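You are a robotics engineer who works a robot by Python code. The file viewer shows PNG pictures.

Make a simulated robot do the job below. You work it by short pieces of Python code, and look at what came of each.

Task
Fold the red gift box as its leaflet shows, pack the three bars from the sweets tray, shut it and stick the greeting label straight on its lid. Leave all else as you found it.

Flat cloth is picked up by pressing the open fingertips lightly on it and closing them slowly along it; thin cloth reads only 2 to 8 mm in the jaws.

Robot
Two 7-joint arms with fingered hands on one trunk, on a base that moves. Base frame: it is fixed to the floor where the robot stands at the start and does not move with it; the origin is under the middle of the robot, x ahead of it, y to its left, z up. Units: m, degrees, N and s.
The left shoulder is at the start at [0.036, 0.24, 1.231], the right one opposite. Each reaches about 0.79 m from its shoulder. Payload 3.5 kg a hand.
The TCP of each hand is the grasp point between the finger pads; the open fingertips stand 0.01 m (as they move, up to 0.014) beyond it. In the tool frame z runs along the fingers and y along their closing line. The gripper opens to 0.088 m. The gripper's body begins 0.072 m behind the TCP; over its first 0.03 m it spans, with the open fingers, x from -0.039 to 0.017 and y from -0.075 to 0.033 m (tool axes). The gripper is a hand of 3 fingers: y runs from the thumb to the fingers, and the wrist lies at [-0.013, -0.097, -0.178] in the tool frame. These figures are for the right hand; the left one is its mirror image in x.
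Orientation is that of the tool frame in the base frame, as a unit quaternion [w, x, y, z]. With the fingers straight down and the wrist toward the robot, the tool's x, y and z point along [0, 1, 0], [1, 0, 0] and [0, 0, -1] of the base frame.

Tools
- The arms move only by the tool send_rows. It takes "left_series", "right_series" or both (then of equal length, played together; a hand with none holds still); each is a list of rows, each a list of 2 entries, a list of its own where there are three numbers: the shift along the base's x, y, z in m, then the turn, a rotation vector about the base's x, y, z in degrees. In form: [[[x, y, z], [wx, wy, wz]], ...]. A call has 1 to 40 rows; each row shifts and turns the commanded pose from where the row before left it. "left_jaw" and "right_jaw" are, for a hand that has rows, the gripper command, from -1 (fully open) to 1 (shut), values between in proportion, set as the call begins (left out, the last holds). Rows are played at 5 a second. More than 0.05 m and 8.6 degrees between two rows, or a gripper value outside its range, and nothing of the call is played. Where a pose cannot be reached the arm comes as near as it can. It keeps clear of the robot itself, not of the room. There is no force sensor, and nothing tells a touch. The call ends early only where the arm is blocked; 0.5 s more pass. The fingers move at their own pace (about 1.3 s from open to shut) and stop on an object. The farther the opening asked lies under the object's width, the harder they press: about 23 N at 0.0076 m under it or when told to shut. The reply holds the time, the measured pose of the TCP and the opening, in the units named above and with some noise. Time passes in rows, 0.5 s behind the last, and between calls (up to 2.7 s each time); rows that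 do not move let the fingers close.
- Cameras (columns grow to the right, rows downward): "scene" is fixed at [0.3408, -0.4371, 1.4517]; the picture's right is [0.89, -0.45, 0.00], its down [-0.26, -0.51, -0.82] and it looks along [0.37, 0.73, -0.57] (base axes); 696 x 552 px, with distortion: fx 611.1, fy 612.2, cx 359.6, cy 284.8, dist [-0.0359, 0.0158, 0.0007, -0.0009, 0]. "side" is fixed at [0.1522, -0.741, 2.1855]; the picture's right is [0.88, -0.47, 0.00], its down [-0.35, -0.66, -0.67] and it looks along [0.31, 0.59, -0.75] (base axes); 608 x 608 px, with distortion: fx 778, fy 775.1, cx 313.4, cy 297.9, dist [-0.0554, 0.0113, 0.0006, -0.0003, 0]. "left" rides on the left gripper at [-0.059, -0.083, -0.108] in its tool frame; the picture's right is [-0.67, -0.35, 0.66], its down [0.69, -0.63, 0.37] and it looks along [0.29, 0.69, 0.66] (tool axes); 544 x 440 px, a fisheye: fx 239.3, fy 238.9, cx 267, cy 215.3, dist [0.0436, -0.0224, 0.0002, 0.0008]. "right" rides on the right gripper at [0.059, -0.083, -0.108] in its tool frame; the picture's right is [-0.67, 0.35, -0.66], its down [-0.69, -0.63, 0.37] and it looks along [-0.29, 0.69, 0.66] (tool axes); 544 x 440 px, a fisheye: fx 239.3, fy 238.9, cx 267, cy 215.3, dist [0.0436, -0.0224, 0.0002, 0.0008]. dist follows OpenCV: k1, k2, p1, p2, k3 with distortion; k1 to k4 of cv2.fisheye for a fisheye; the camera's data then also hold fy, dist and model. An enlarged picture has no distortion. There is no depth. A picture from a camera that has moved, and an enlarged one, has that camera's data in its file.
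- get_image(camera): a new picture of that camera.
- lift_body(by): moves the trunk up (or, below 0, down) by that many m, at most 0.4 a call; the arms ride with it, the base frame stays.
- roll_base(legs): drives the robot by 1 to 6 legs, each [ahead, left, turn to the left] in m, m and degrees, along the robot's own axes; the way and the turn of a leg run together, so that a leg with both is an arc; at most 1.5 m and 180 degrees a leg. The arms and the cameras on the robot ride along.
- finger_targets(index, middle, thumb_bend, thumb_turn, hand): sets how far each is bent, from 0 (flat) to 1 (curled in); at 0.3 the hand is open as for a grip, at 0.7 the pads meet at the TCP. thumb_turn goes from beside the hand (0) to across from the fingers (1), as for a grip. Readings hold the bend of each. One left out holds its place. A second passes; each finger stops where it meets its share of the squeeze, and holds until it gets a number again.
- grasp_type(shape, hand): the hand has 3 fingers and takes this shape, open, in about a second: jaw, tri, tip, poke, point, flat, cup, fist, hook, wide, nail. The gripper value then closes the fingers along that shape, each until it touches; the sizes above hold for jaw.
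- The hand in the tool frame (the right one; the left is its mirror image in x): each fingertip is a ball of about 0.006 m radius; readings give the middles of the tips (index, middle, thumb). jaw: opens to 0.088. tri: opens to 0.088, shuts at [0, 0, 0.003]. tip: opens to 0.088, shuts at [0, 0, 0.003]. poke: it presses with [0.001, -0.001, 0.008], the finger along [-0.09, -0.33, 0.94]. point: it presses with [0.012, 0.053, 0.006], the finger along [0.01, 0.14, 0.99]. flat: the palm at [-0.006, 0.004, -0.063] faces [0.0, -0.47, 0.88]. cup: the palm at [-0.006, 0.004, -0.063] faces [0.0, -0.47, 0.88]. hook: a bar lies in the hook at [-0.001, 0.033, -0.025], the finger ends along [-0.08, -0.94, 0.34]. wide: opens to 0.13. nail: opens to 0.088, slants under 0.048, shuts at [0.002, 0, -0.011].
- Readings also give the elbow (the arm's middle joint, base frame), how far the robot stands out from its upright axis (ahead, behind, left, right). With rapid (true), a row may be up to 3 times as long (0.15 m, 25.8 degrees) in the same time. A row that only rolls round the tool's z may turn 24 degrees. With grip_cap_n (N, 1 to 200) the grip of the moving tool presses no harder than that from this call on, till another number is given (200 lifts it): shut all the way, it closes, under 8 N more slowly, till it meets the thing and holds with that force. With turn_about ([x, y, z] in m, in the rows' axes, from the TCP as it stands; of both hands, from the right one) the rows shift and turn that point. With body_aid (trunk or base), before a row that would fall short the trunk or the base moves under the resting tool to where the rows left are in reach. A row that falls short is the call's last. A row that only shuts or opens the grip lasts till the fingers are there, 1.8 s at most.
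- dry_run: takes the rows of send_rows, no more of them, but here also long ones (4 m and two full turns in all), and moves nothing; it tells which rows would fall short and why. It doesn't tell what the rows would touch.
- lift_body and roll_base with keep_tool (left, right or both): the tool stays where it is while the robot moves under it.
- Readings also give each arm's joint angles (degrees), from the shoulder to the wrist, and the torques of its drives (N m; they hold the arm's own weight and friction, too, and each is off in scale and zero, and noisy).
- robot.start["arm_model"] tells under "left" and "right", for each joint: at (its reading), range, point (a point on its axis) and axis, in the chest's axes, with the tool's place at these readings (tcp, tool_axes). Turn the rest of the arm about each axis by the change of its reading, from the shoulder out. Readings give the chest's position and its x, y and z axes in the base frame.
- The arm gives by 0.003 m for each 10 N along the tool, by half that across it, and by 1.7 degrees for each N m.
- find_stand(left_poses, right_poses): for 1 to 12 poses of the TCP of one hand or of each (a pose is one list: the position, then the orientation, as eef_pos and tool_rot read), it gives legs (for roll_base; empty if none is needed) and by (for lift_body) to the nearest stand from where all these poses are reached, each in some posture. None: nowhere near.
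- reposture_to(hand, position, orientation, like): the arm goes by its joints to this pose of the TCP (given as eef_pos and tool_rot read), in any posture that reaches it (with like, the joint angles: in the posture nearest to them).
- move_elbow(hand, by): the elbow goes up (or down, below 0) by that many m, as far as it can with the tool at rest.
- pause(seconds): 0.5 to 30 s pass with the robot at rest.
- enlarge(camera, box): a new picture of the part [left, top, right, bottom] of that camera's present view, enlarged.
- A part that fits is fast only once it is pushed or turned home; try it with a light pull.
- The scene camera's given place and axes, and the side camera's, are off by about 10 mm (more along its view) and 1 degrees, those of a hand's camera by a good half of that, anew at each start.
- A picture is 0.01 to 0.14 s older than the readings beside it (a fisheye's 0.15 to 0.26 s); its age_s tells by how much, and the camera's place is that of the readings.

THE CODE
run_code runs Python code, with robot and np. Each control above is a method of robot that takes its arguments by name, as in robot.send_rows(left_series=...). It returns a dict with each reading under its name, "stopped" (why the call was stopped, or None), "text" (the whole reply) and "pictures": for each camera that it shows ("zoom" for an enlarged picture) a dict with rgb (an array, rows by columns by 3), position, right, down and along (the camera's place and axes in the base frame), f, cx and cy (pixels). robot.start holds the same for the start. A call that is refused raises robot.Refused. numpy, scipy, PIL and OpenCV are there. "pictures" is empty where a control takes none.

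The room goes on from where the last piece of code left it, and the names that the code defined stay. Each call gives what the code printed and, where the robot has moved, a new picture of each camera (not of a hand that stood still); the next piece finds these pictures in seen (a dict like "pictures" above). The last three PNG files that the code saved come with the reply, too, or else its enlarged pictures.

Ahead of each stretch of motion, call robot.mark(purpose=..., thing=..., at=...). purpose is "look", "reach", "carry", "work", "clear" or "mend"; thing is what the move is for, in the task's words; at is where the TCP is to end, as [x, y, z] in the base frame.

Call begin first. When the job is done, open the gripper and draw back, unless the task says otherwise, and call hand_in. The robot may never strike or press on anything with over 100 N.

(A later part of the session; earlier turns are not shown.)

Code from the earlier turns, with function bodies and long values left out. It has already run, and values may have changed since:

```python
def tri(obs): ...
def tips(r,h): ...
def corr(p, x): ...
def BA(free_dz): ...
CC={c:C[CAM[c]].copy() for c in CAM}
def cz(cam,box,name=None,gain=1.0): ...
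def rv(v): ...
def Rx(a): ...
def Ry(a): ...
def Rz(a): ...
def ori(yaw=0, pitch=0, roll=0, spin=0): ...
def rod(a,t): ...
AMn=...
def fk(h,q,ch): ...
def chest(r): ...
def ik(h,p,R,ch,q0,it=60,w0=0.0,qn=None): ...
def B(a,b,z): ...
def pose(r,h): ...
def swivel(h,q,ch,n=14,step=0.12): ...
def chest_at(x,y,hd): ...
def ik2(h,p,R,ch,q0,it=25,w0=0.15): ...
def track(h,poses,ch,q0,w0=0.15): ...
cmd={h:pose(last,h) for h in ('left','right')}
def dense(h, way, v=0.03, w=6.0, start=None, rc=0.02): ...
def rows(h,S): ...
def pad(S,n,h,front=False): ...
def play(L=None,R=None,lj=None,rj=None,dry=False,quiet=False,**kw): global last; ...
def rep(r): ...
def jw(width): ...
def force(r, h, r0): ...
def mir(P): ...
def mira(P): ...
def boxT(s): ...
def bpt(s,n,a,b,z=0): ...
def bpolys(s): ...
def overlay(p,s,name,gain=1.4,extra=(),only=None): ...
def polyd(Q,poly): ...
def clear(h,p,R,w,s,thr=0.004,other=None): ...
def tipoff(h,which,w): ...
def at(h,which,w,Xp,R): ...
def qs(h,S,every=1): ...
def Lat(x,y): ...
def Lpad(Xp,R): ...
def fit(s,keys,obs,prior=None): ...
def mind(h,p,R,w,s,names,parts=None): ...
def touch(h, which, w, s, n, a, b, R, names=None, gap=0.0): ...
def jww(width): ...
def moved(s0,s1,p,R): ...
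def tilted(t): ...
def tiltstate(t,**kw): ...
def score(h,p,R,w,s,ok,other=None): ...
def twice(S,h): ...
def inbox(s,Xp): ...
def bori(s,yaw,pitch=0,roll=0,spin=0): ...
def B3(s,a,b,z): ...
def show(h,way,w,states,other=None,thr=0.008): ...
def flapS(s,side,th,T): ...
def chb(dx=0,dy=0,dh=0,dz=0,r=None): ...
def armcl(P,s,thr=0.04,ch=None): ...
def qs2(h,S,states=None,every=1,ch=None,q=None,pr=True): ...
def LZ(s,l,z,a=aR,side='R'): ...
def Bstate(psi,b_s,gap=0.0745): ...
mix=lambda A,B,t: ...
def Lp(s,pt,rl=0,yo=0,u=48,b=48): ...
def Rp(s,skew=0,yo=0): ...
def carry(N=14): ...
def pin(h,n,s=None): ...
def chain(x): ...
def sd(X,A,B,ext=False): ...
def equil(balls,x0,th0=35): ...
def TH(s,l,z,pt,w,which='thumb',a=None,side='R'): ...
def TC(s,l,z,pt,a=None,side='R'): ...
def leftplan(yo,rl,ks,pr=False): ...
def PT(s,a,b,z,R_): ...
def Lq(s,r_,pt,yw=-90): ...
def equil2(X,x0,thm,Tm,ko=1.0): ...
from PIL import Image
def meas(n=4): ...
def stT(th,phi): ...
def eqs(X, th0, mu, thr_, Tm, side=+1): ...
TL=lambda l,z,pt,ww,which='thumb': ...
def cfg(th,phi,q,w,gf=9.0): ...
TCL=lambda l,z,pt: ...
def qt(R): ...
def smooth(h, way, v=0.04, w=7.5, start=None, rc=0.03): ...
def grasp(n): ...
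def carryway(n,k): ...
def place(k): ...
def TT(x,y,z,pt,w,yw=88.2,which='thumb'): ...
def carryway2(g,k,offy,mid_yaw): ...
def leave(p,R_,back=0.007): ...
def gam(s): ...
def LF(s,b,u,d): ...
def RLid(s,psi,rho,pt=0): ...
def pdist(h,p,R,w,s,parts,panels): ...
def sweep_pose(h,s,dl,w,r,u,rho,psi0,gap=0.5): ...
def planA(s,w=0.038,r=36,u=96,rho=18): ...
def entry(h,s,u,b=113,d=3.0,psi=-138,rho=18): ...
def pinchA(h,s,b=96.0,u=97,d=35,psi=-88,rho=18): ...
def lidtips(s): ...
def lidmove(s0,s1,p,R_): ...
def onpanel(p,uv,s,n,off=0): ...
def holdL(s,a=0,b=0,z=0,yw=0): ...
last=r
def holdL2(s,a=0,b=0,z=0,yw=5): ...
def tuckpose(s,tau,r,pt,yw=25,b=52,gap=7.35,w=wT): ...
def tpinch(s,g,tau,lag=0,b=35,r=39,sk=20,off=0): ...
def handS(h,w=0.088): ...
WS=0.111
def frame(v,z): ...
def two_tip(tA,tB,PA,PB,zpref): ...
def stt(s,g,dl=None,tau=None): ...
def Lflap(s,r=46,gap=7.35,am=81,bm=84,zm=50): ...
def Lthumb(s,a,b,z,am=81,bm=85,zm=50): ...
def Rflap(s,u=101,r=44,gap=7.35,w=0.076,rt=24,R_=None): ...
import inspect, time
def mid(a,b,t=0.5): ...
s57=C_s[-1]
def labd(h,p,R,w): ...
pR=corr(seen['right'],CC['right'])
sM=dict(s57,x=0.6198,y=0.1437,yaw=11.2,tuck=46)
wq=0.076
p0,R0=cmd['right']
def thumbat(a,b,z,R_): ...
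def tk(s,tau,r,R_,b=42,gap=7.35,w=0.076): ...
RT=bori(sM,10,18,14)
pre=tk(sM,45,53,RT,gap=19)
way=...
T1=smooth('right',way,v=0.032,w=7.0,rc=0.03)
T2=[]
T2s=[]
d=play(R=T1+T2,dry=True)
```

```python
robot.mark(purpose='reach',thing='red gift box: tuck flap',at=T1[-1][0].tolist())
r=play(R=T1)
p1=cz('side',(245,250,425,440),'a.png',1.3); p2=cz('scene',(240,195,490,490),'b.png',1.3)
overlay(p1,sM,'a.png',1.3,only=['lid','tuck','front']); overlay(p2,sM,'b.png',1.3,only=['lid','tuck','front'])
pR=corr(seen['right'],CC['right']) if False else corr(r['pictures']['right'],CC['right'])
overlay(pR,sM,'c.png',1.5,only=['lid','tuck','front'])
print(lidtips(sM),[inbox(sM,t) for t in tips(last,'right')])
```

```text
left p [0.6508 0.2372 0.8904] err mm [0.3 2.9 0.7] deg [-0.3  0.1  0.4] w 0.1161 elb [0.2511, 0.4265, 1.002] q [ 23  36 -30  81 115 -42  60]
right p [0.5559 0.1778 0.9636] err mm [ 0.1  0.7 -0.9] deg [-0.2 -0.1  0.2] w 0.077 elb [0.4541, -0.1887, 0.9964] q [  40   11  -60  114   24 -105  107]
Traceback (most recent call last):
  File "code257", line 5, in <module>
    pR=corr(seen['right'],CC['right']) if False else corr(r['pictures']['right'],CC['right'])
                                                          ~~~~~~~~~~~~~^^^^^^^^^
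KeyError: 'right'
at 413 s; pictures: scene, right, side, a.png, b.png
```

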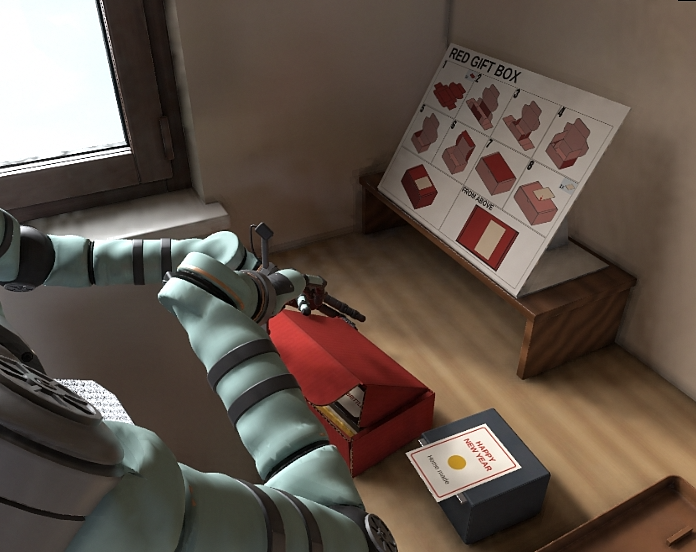

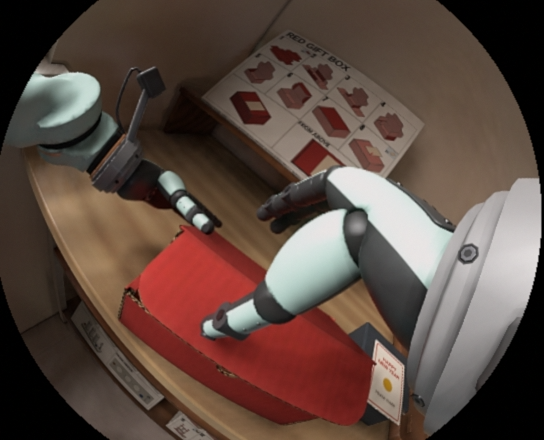

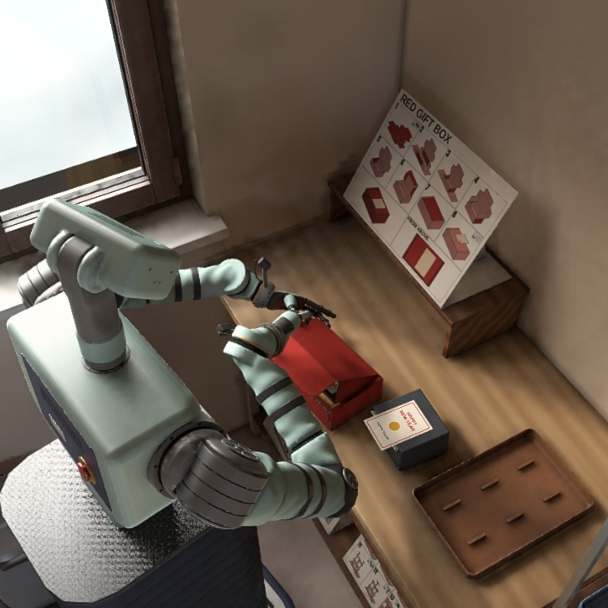

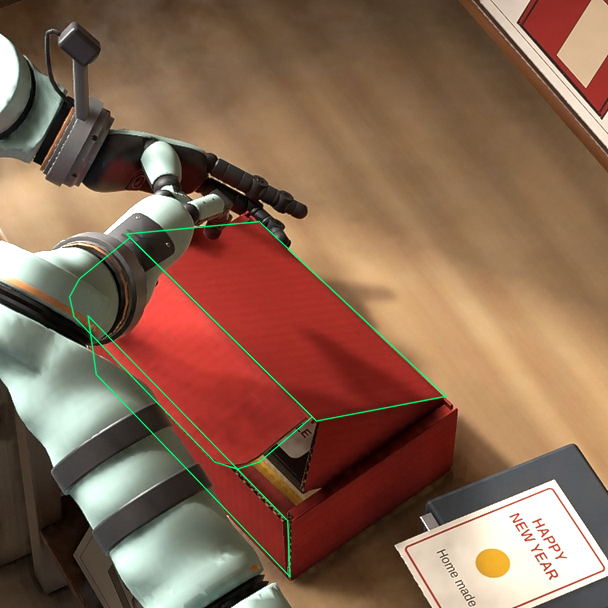

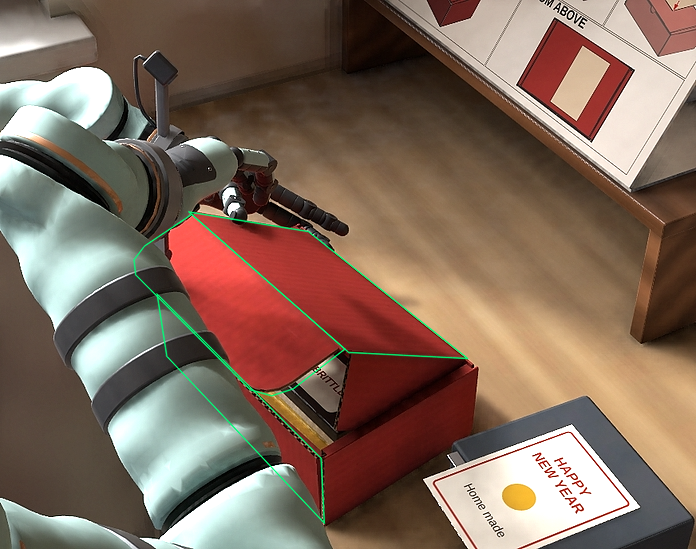

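```python
def hand(cam):
    return corr(robot.get_image(camera=cam)['pictures'][cam],CC[cam])
def big(n,k=2):
    im=Image.open(n); im.resize((im.width*k,im.height*k),Image.LANCZOS).save(n)
robot.mark(purpose='work',thing='red gift box: tuck flap',at=T2[-1][0].tolist())
r=play(R=T2)
sN=T2s[-1]
p1=cz('side',(245,250,425,440),'a.png',1.3); p2=cz('scene',(240,195,490,490),'b.png',1.3)
overlay(p1,sN,'a.png',1.3,only=['lid','tuck','front']); overlay(p2,sN,'b.png',1.3,only=['lid','tuck','front'])
pR=hand('right'); overlay(pR,sN,'c.png',1.5,only=['lid','tuck','front']); big('c.png')
print(lidtips(sM),[inbox(sM,t) for t in tips(last,'right')])
```

```text
left p [0.6506 0.2362 0.8917] err mm [0.1 1.9 2. ] deg [-0.3  0.1  0.4] w 0.1156 elb [0.2503, 0.4282, 1.0027] q [ 23  36 -29  80 115 -42  60]
right p [0.5901 0.1844 0.9196] err mm [-0.5  0.4  0.1] deg [-0.2 -0.   0.3] w 0.0764 elb [0.4703, -0.1962, 1.0137] q [ 43  14 -64 104  20 -91 108]
[[[-40, 96, -8], [-15, 84, 7], [91, 85, -9]], [[74, 57, -24], [71, 42, -23], [132, 42, 43]]] [array([ 21.,  57., 128.]), array([ 23.,  42., 125.]), array([-64.,  42., 102.])]
at 416 s; pictures: scene, right, side, a.png, b.png, c.png
```

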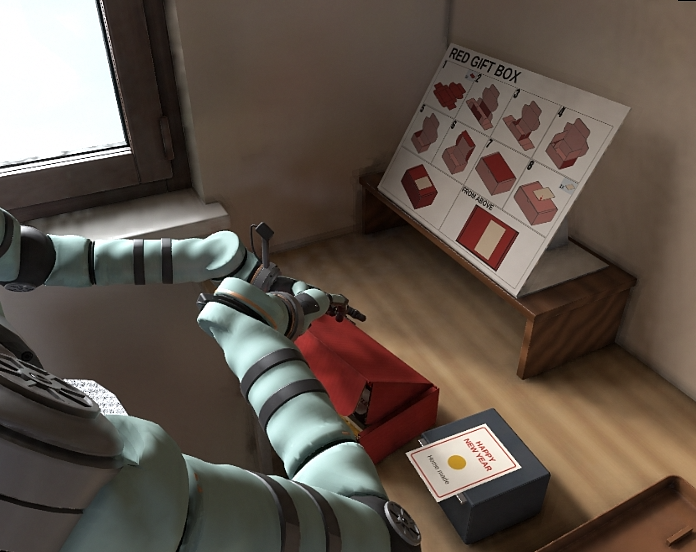

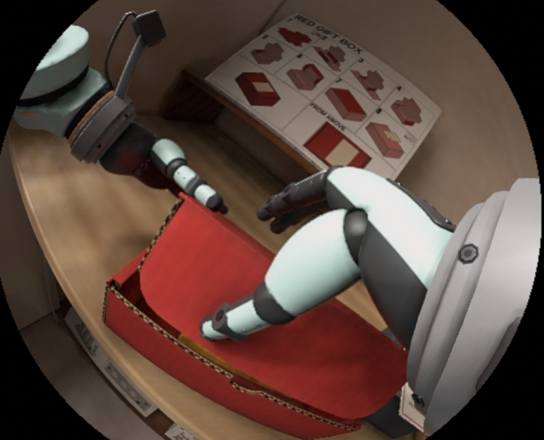

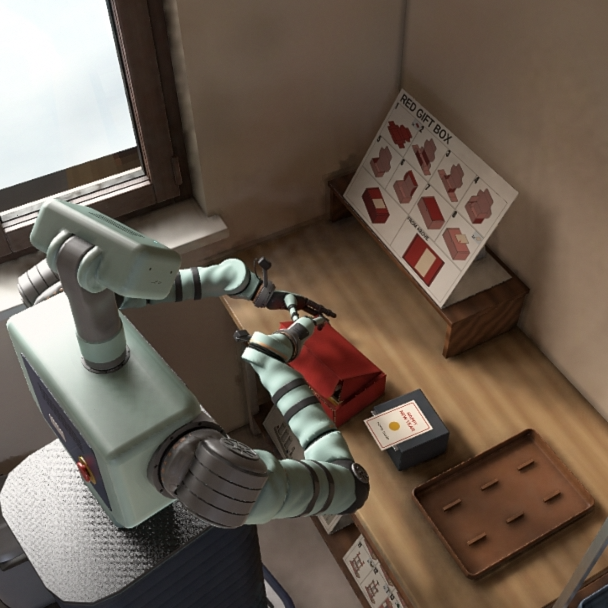

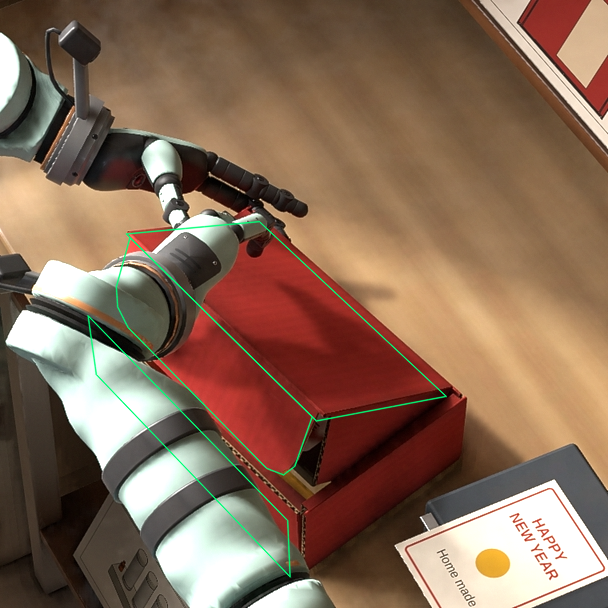

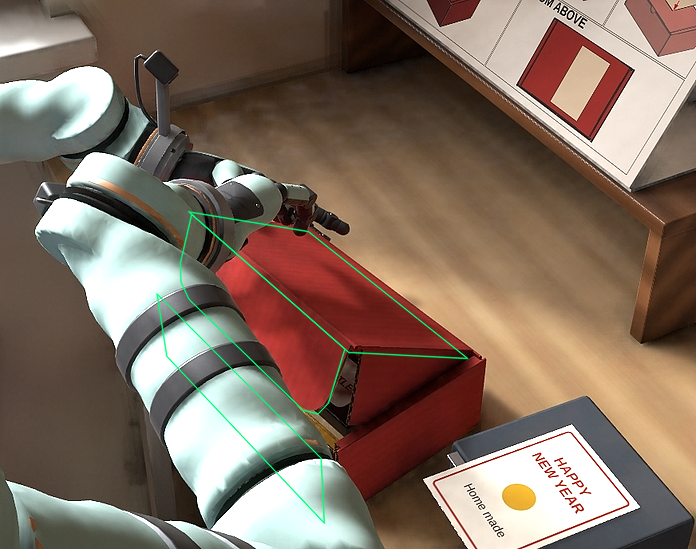

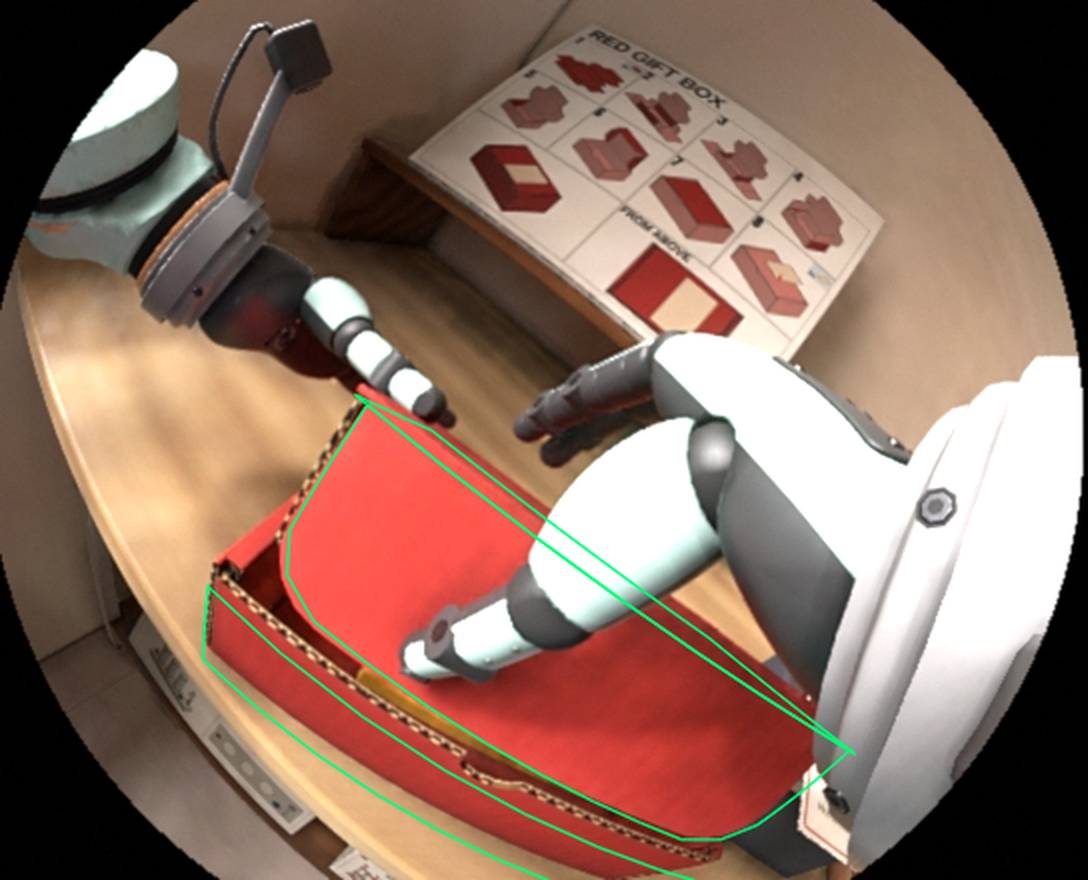

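```python
p3=cz('side',(305,345,395,435),'a.png',1.7); p4=cz('scene',(335,365,455,485),'b.png',1.9)
Image.fromarray(np.clip(pR['rgb']*1.3,0,255).astype(np.uint8)[170:440,80:440]).resize((1080,810),Image.LANCZOS).save('c.png')
```

```text
at 416 s; pictures: a.png, b.png, c.png
```

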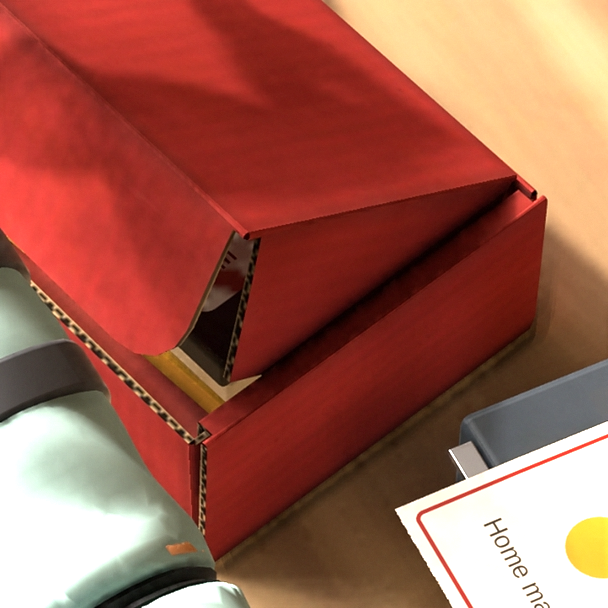

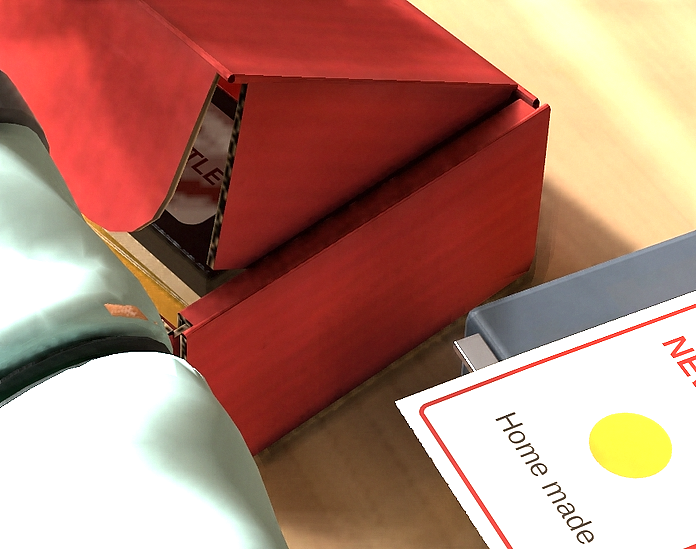

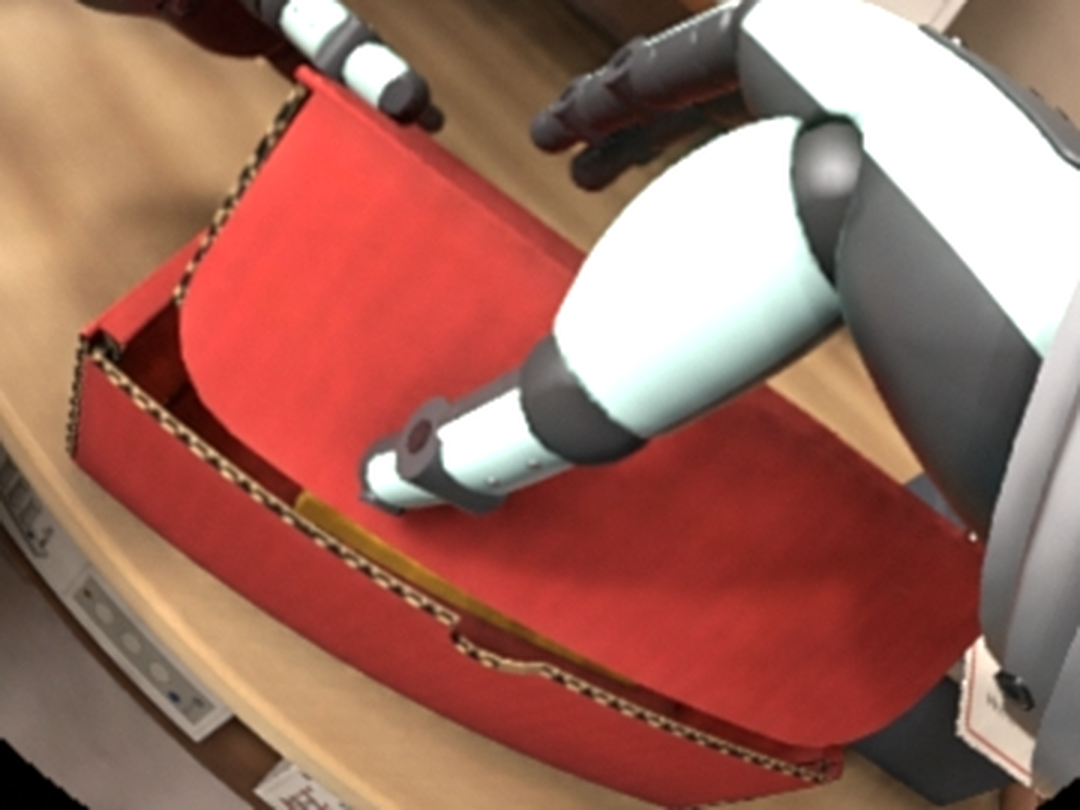

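```python
def cR(x,y): return (80+(x+0.5)/3-0.5,170+(y+0.5)/3-0.5)
obs=[(p3,'oR',(70.5,-175,-1.3),(546,199)),(p3,'oR',(-70.5,-175,-1.3),(205,443)),(p3,'oR',(70.5,-107,-1.3),(532,325)),(p3,'lid',(270,-97),(247,236)),(p3,'lid',(137,-97),(516,177)),(p3,'dR',(244,-156),(226,384)),(p3,'tuck',(313,-93),(186,336)),
(p4,'oR',(70.5,-175,-1.3),(549,106)),(p4,'oR',(-70.5,-175,-1.3),(186,337)),(p4,'oR',(70.5,-107,-1.3),(533,264)),(p4,'oR',(-70.5,-107,-1.3),(254,455)),(p4,'lid',(270,-97),(231,78)),(p4,'lid',(137,-97),(517,87)),(p4,'dR',(244,-156),(211,269)),(p4,'tuck',(313,-93),(163,208))]
obsR=[(pR,'front',(-137,105.7),cR(95,348)),(pR,'oL',(-70.5,107),cR(72,455)),(pR,'front',(-137,-105.7),cR(838,775)),(pR,'lid',(270,97),cR(300,74)),(pR,'tuck',(313,93),cR(178,295)),(pR,'tuck',(333,73),cR(215,420)),(p1,'lid',(270,97),(127,232))]
sO=fit(dict(sN,dR=91,dL=91),['x','y','z','yaw','tilt','roll','lid','tuck','dR'],obs+obsR*3); print(gam(sO))
for b in (73,0,-73): print(b,inbox(sO,bpt(sO,'tuck',333,b,-1.35)),inbox(sO,bpt(sO,'front',-137,b,1.35)))
print([inbox(sO,t) for t in tips(last,'left')],[inbox(sO,t) for t in tips(last,'right')],lidtips(sO))
for c in ((-69,107),(-69,-107),(69,107),(69,-107)): print(c,B3(sO,*c,0))
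overlay(p3,sO,'a.png',1.7,only=['lid','tuck','front','oR','dR']); overlay(p4,sO,'b.png',1.9,only=['lid','tuck','front','oR','dR']); overlay(pR,sO,'c.png',1.3,only=['lid','tuck','front']); big('c.png')
```

```text
{'x': 0.6276, 'y': 0.1465, 'z': 0.8023, 'yaw': 12.0, 'tilt': -0.1, 'roll': -0.2, 'lid': 60.3, 'tuck': 92.8, 'dR': 88.0} res [ -1  -3  -5  -2   1  -3   0  -1   4  -4   2  -5  -2   2  -1   0  -7  -4  -2   2 -75  42   1   3   4  -2   1  -1   0   1  -1   0   0   3  -2   4   0
   2   3  -3   1   4   4  -1  -1   0   0   3  -2   4   0   2   3  -3   1   4   4  -1  -1   0   0   3  -2   4   0   2   3  -3   1   4   4  -1]
58.964021755976944
73 [-74.  73.  82.] [-70.  73.  68.]
0 [-74.  -0.  82.] [-70.   0.  68.]
-73 [-74. -73.  82.] [-70. -73.  68.]
[array([101.,  93.,  54.]), array([73., 81., 54.]), array([ -8.,  84., 124.])] [array([ 13.,  55., 128.]), array([ 15.,  40., 125.]), array([-72.,  42., 102.])] [[[-34, 93, -4], [-9, 81, 11], [96, 84, -8]], [[80, 55, -22], [77, 40, -20], [139, 42, 44]]]
(-69, 107) [0.5379 0.2369 0.8021]
(-69, -107) [0.5822 0.0275 0.8027]
(69, 107) [0.6729 0.2655 0.8019]
(69, -107) [0.7172 0.0561 0.8025]
at 416 s; pictures: a.png, b.png, c.png
```

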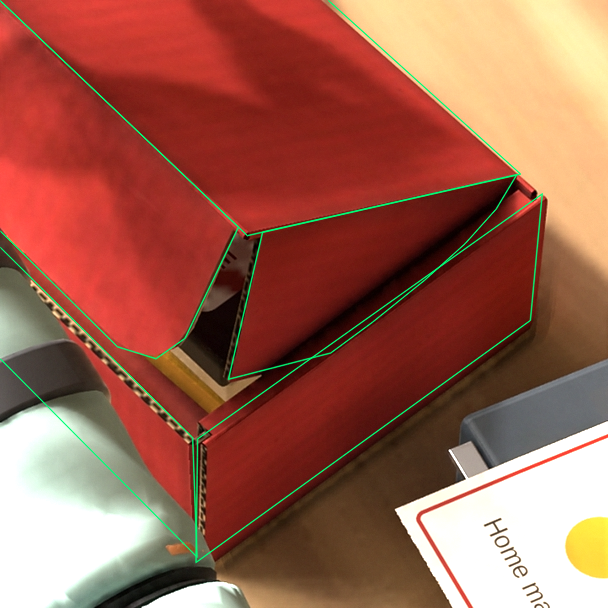

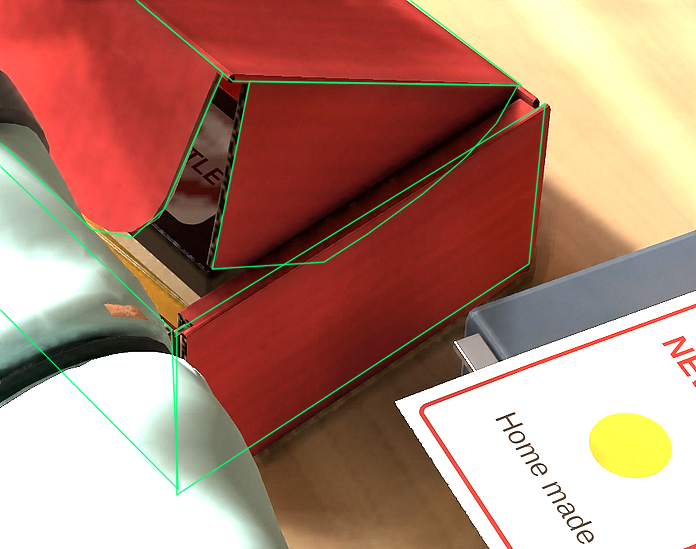

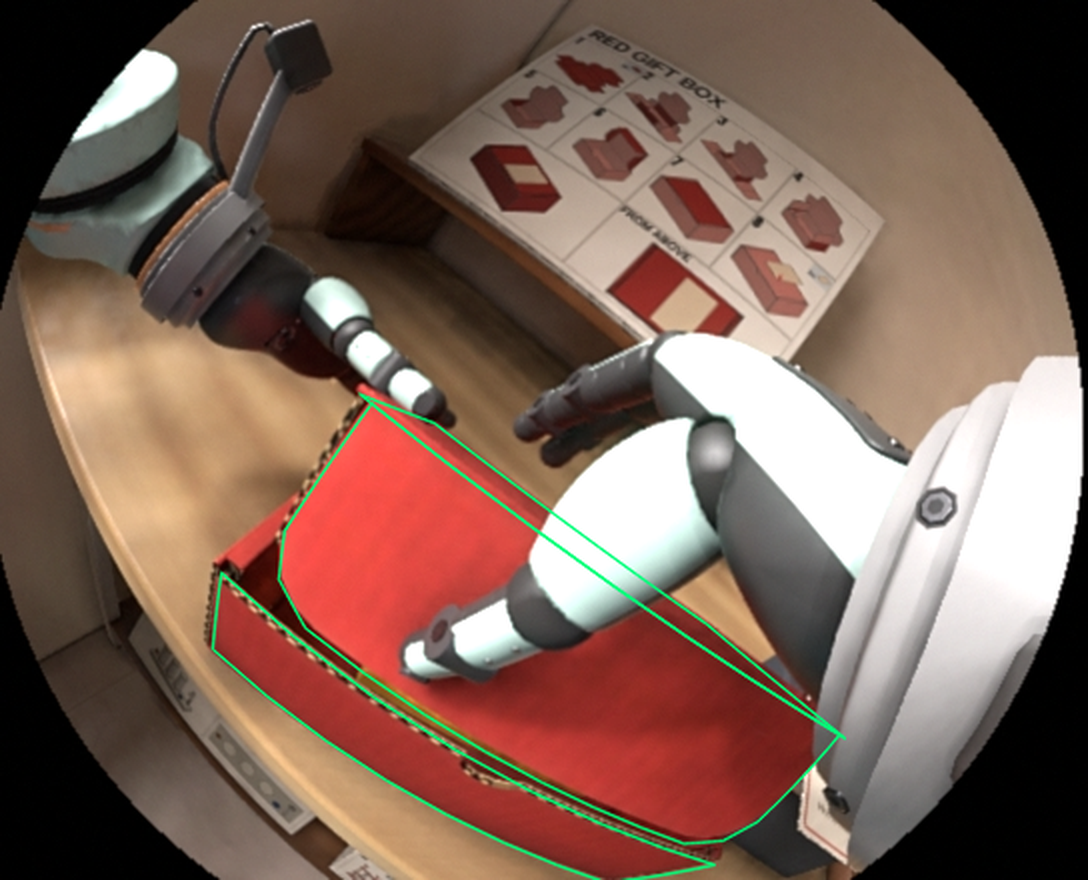

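```python
sO.update(tilt=0,roll=0,z=0.802,x=0.6270,y=0.1464,dR=90,dL=90); gO=gam(sO)
tp=tips(last,'right')[2]; off=tp-(cmd['right'][0]+RT.apply(tipoff('right','thumb',wq))); print('thumb off',off*1000)
cur=cmd['right']
Pn=tk(sO,103.5,43.5,RT); print(inbox(sO,Pn[0]),inbox(sO,cur[0]))
T3=[mid(cur,Pn,t) for t in (0.25,0.6,0.87,1)]
robot.mark(purpose='work',thing='red gift box: tuck flap',at=T3[-1][0].tolist())
r=play(R=T3)
sP=dict(sO,tuck=103.5)
p3=cz('side',(305,345,395,435)); p4=cz('scene',(335,365,455,485)); pR=hand('right')
overlay(p3,sP,'a.png',1.7,only=['lid','tuck','front','oR']); overlay(p4,sP,'b.png',1.9,only=['lid','tuck','front','oR']); overlay(pR,sP,'c.png',1.3,only=['lid','tuck','front']); Image.open('c.png').crop((80,170,440,440)).resize((1080,810),Image.LANCZOS).save('c.png')
print([inbox(sO,t) for t in tips(last,'left')],[inbox(sO,t) for t in tips(last,'right')],lidtips(sO))
```

```text
thumb off [-1.8915 -0.0037  0.8218]
[-22.  45. 113.] [-28.  44. 117.]
left p [0.6508 0.236  0.8917] err mm [0.3 1.7 2. ] deg [-0.3 -0.1  0.3] w 0.1157 elb [0.2503, 0.4282, 1.0027] q [ 23  36 -29  80 115 -42  60]
right p [0.5956 0.1853 0.9145] err mm [-0.4 -0.2 -0.8] deg [-0.2 -0.   0.3] w 0.0758 elb [0.4718, -0.1972, 1.0096] q [ 44  14 -64 102  19 -89 107]
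[array([102.,  93.,  54.]), array([73., 81., 55.]), array([ -8.,  85., 124.])] [array([ 20.,  55., 123.]), array([ 22.,  40., 120.]), array([-63.,  42.,  97.])] [[[-34, 93, -5], [-9, 81, 10], [97, 85, -7]], [[72, 55, -21], [69, 40, -19], [129, 42, 44]]]
at 417 s; pictures: scene, right, side, a.png, b.png, c.png
```

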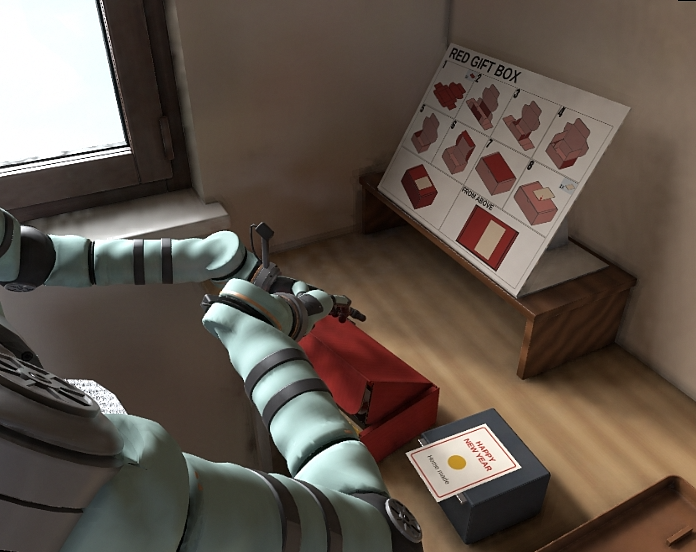

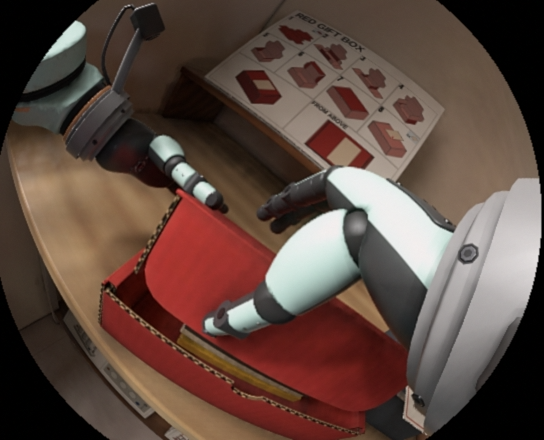

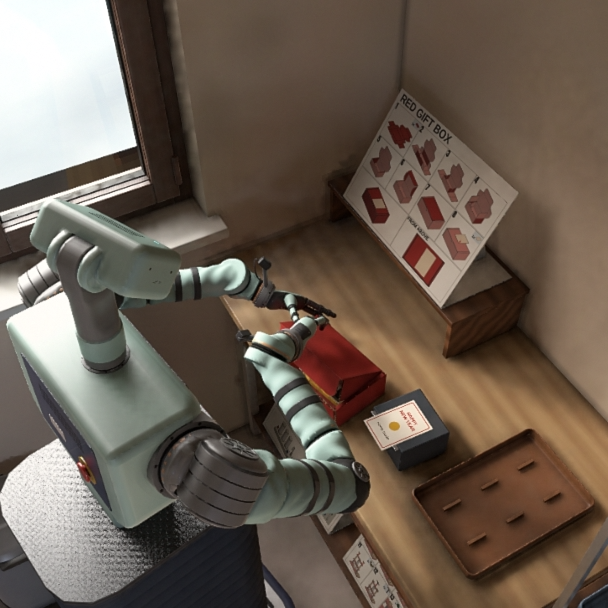

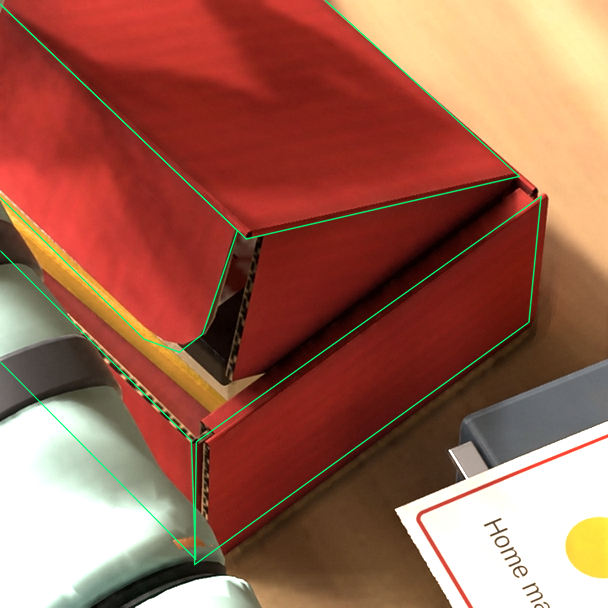

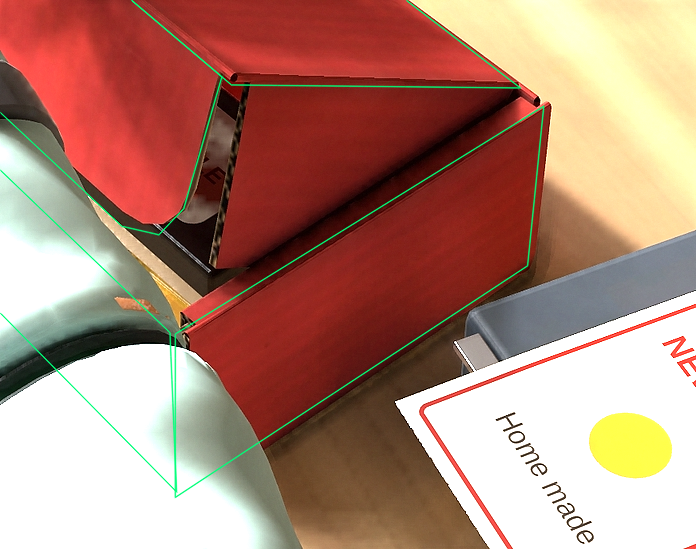

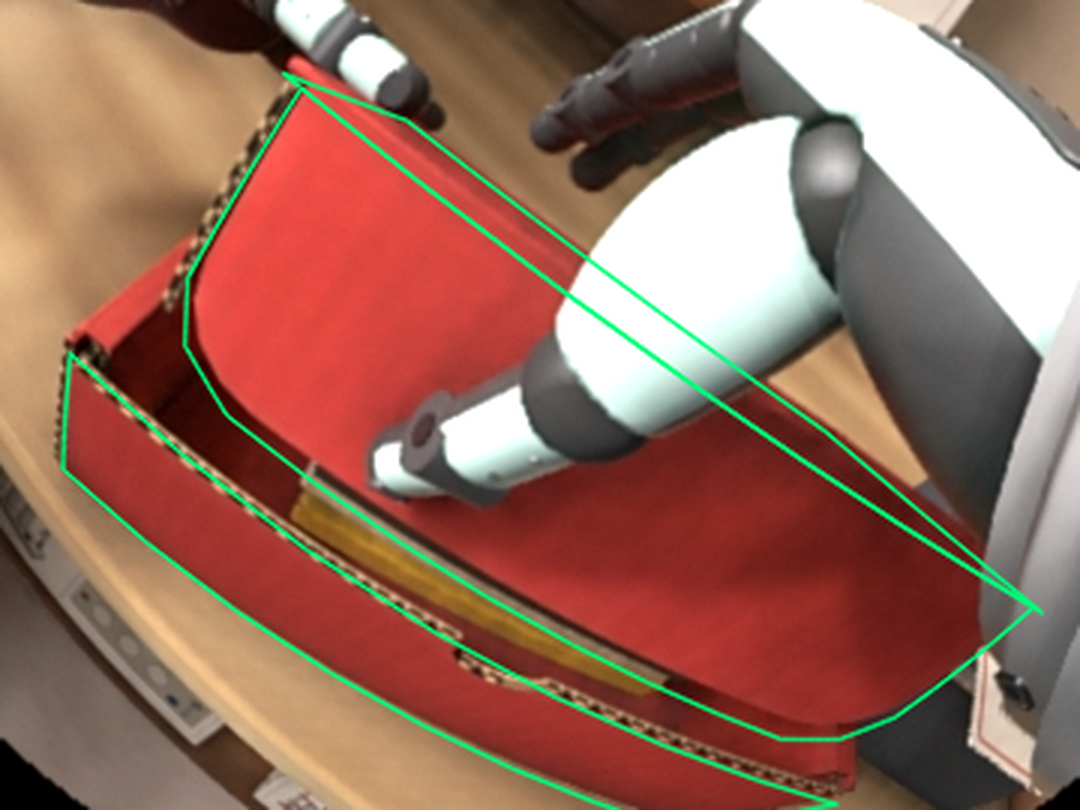

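```python
sP=stt(dict(sO,x=0.6280,y=0.1466,yaw=12.2),58.3,90,104); 
D_L=[];D_R=[];D_s=[]
for g in (59.5,61.5,64,66,67.5):
    st=stt(sP,g); D_s.append(st); D_L.append(lidmove(sP,st,*cmd['left'])); D_R.append(lidmove(sP,st,*cmd['right']))
print(clear('left',*D_L[-1],WS,D_s[-1],0.004,other=(*D_R[-1],wq)),clear('right',*D_R[-1],wq,D_s[-1],0.008))
robot.mark(purpose='work',thing='red gift box: lid and tuck flap',at=D_R[-1][0].tolist())
r=play(L=D_L,R=D_R)
sQ=D_s[-1]
p3=cz('side',(305,345,395,435)); p4=cz('scene',(335,365,455,485)); pR=hand('right')
overlay(p3,sQ,'a.png',1.7,only=['lid','tuck','front','oR']); overlay(p4,sQ,'b.png',1.9,only=['lid','tuck','front','oR']); Image.fromarray(np.clip(pR['rgb']*1.3,0,255).astype(np.uint8)[170:440,80:440]).resize((1080,810),Image.LANCZOS).save('c.png')
print([inbox(sQ,t) for t in tips(last,'left')],[inbox(sQ,t) for t in tips(last,'right')],lidtips(sQ))
```

```text
{'middle-back': -3, 'middle-eBL': -1, 'thumb-lid': -2, 'thumb-dL': -2, 'middle-oL': -1, 'middle-iL': 4, 'HANDS thumb-index': 29} {'thumb-front': 1, 'thumb-tuck': 1}
left p [0.6476 0.2349 0.8863] err mm [-0.2  1.2  1.7] deg [-0.2 -0.2 -0.2] w 0.1157 elb [0.239, 0.407, 0.9821] q [ 19  31 -24  79 118 -43  44]
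right p [0.5898 0.1842 0.8996] err mm [-0.3  0.  -0.1] deg [-0.2  0.2 -0. ] w 0.0774 elb [0.4636, -0.2036, 0.9995] q [ 41  14 -70 101   4 -85 112]
[array([103.,  92.,  59.]), array([76., 78., 55.]), array([-17.,  85., 110.])] [array([ 11.,  55., 115.]), array([ 13.,  40., 112.]), array([-69.,  42.,  75.])] [[[-34, 92, -4], [-10, 78, 10], [97, 85, -5]], [[73, 55, -20], [70, 40, -19], [131, 42, 47]]]
at 418 s; pictures: scene, right, left, side, a.png, b.png, c.png
```

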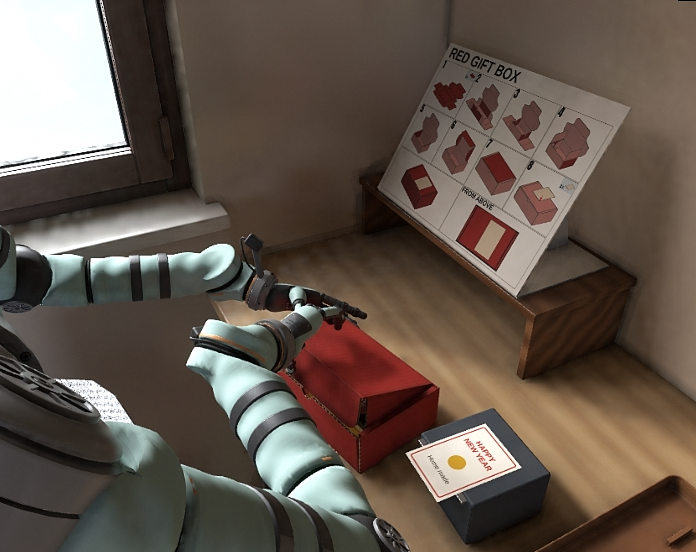

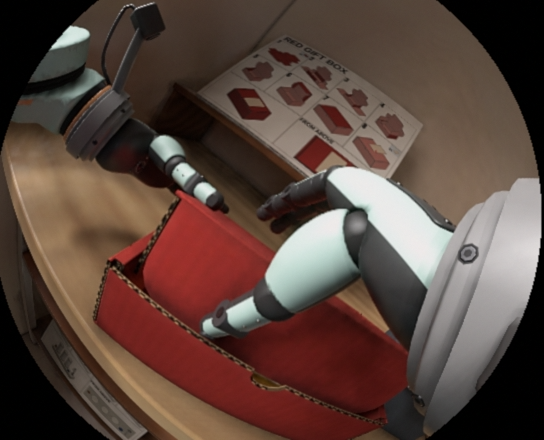

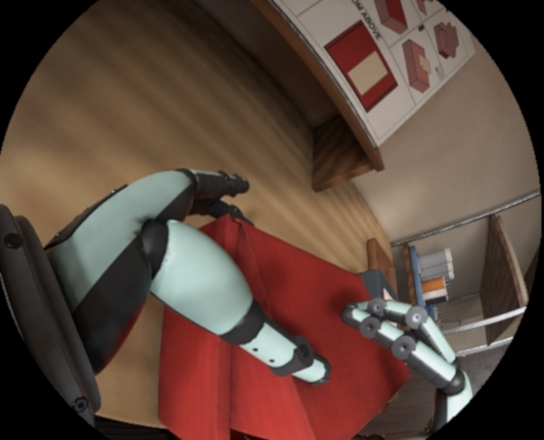

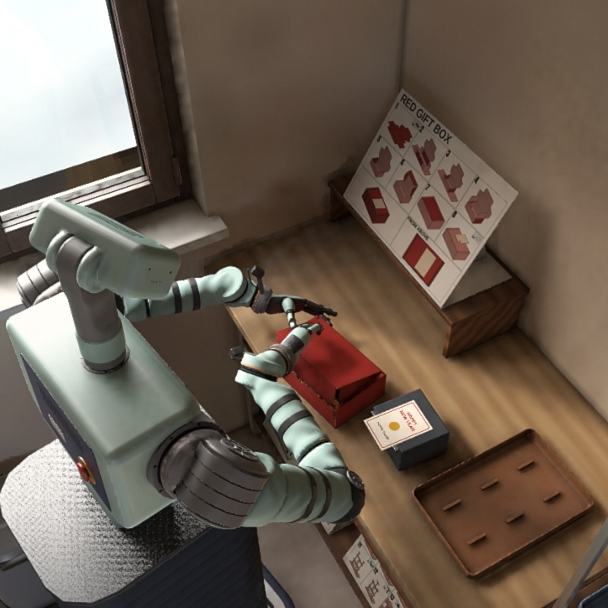

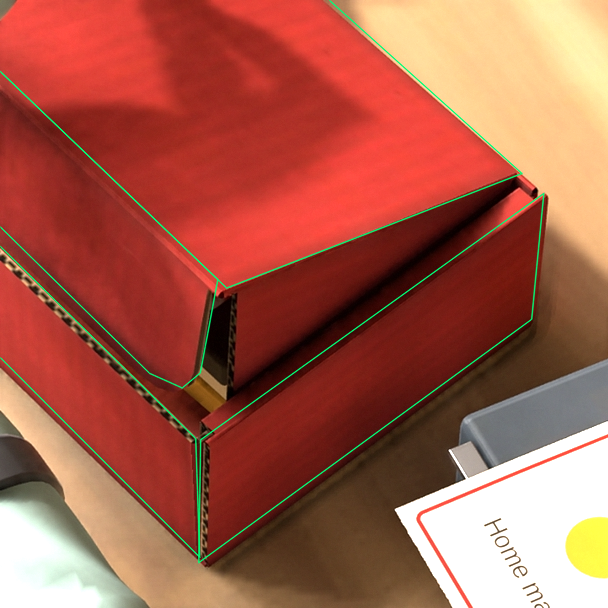

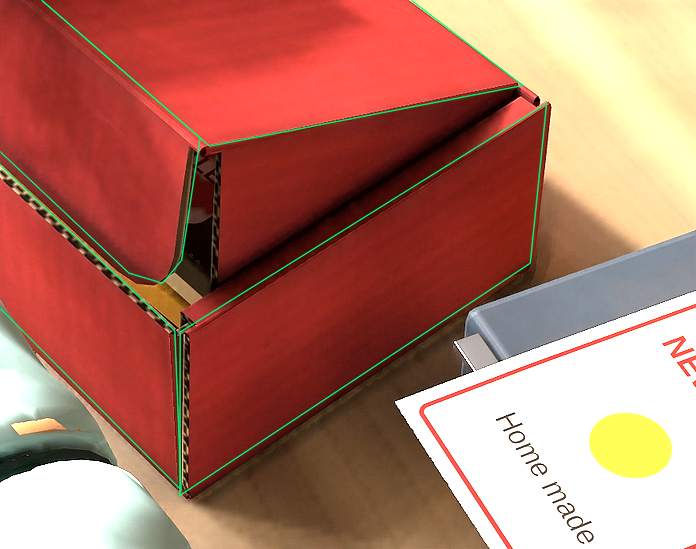

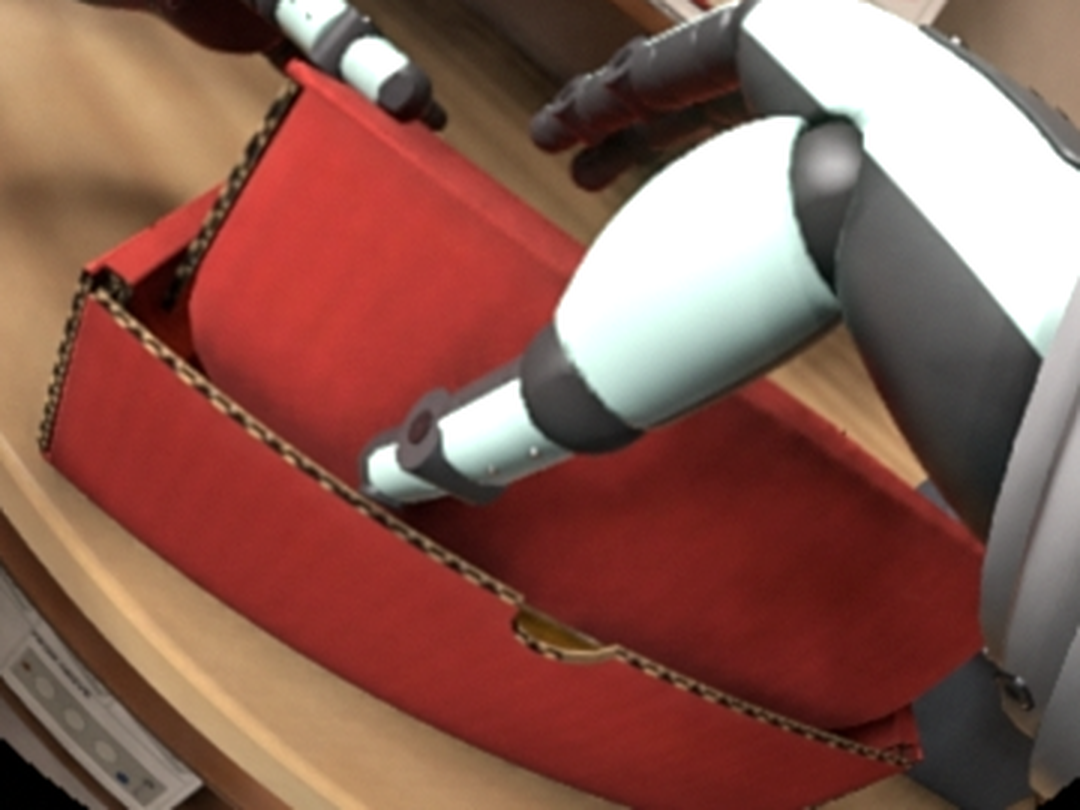

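```python
pa=cz('scene',(395,385,565,552),'a.png',1.0); pb=cz('side',(355,380,455,480),'b.png',1.0); pc=cz('scene',(440,140,600,290),'c.png',1.2)
```

```text
at 418 s; pictures: a.png, b.png, c.png
```

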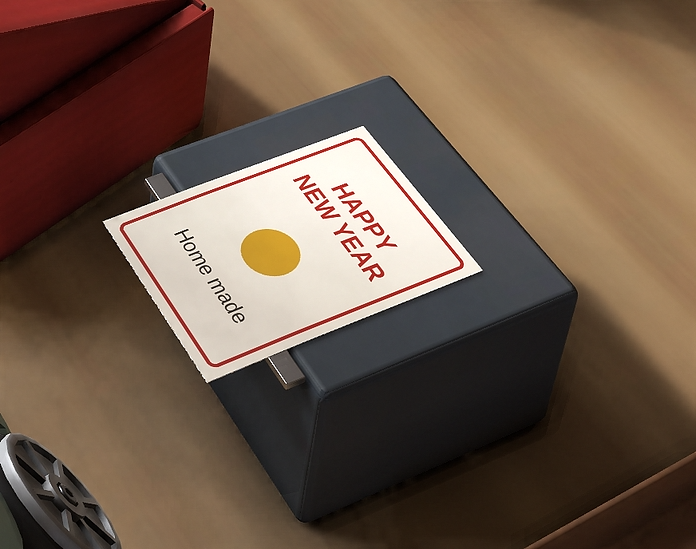

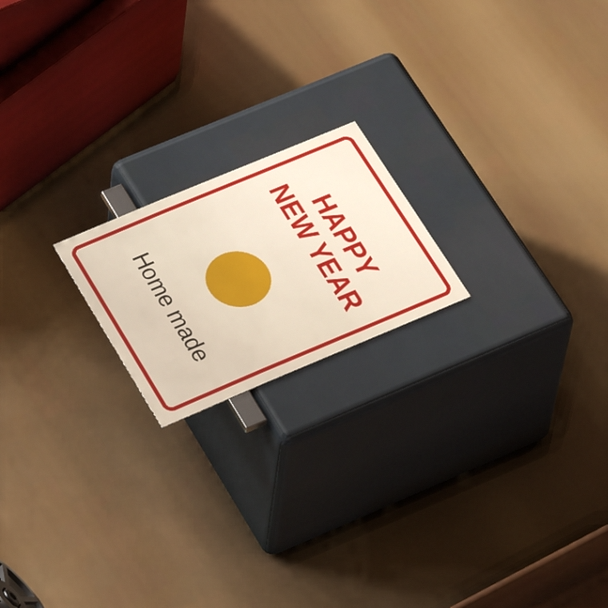

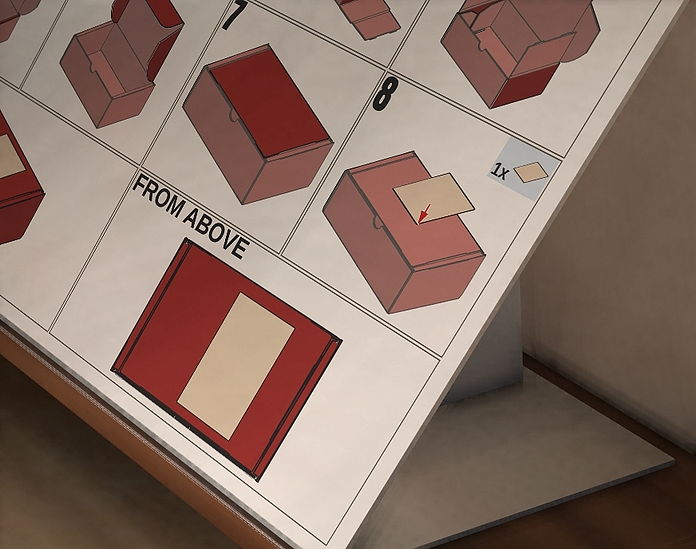

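```python
ca=[(103,220),(363,125),(482,270),(207,382)]; cb=[(53,245),(355,121),(471,296),(161,427)]
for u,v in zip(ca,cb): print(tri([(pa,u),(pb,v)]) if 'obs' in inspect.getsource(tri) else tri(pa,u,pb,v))
```

```text
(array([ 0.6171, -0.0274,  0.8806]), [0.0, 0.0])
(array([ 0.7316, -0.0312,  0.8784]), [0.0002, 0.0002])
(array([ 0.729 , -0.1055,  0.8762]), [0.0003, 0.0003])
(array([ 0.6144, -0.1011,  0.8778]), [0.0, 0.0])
at 418 s; pictures: none, as the robot has not moved
```

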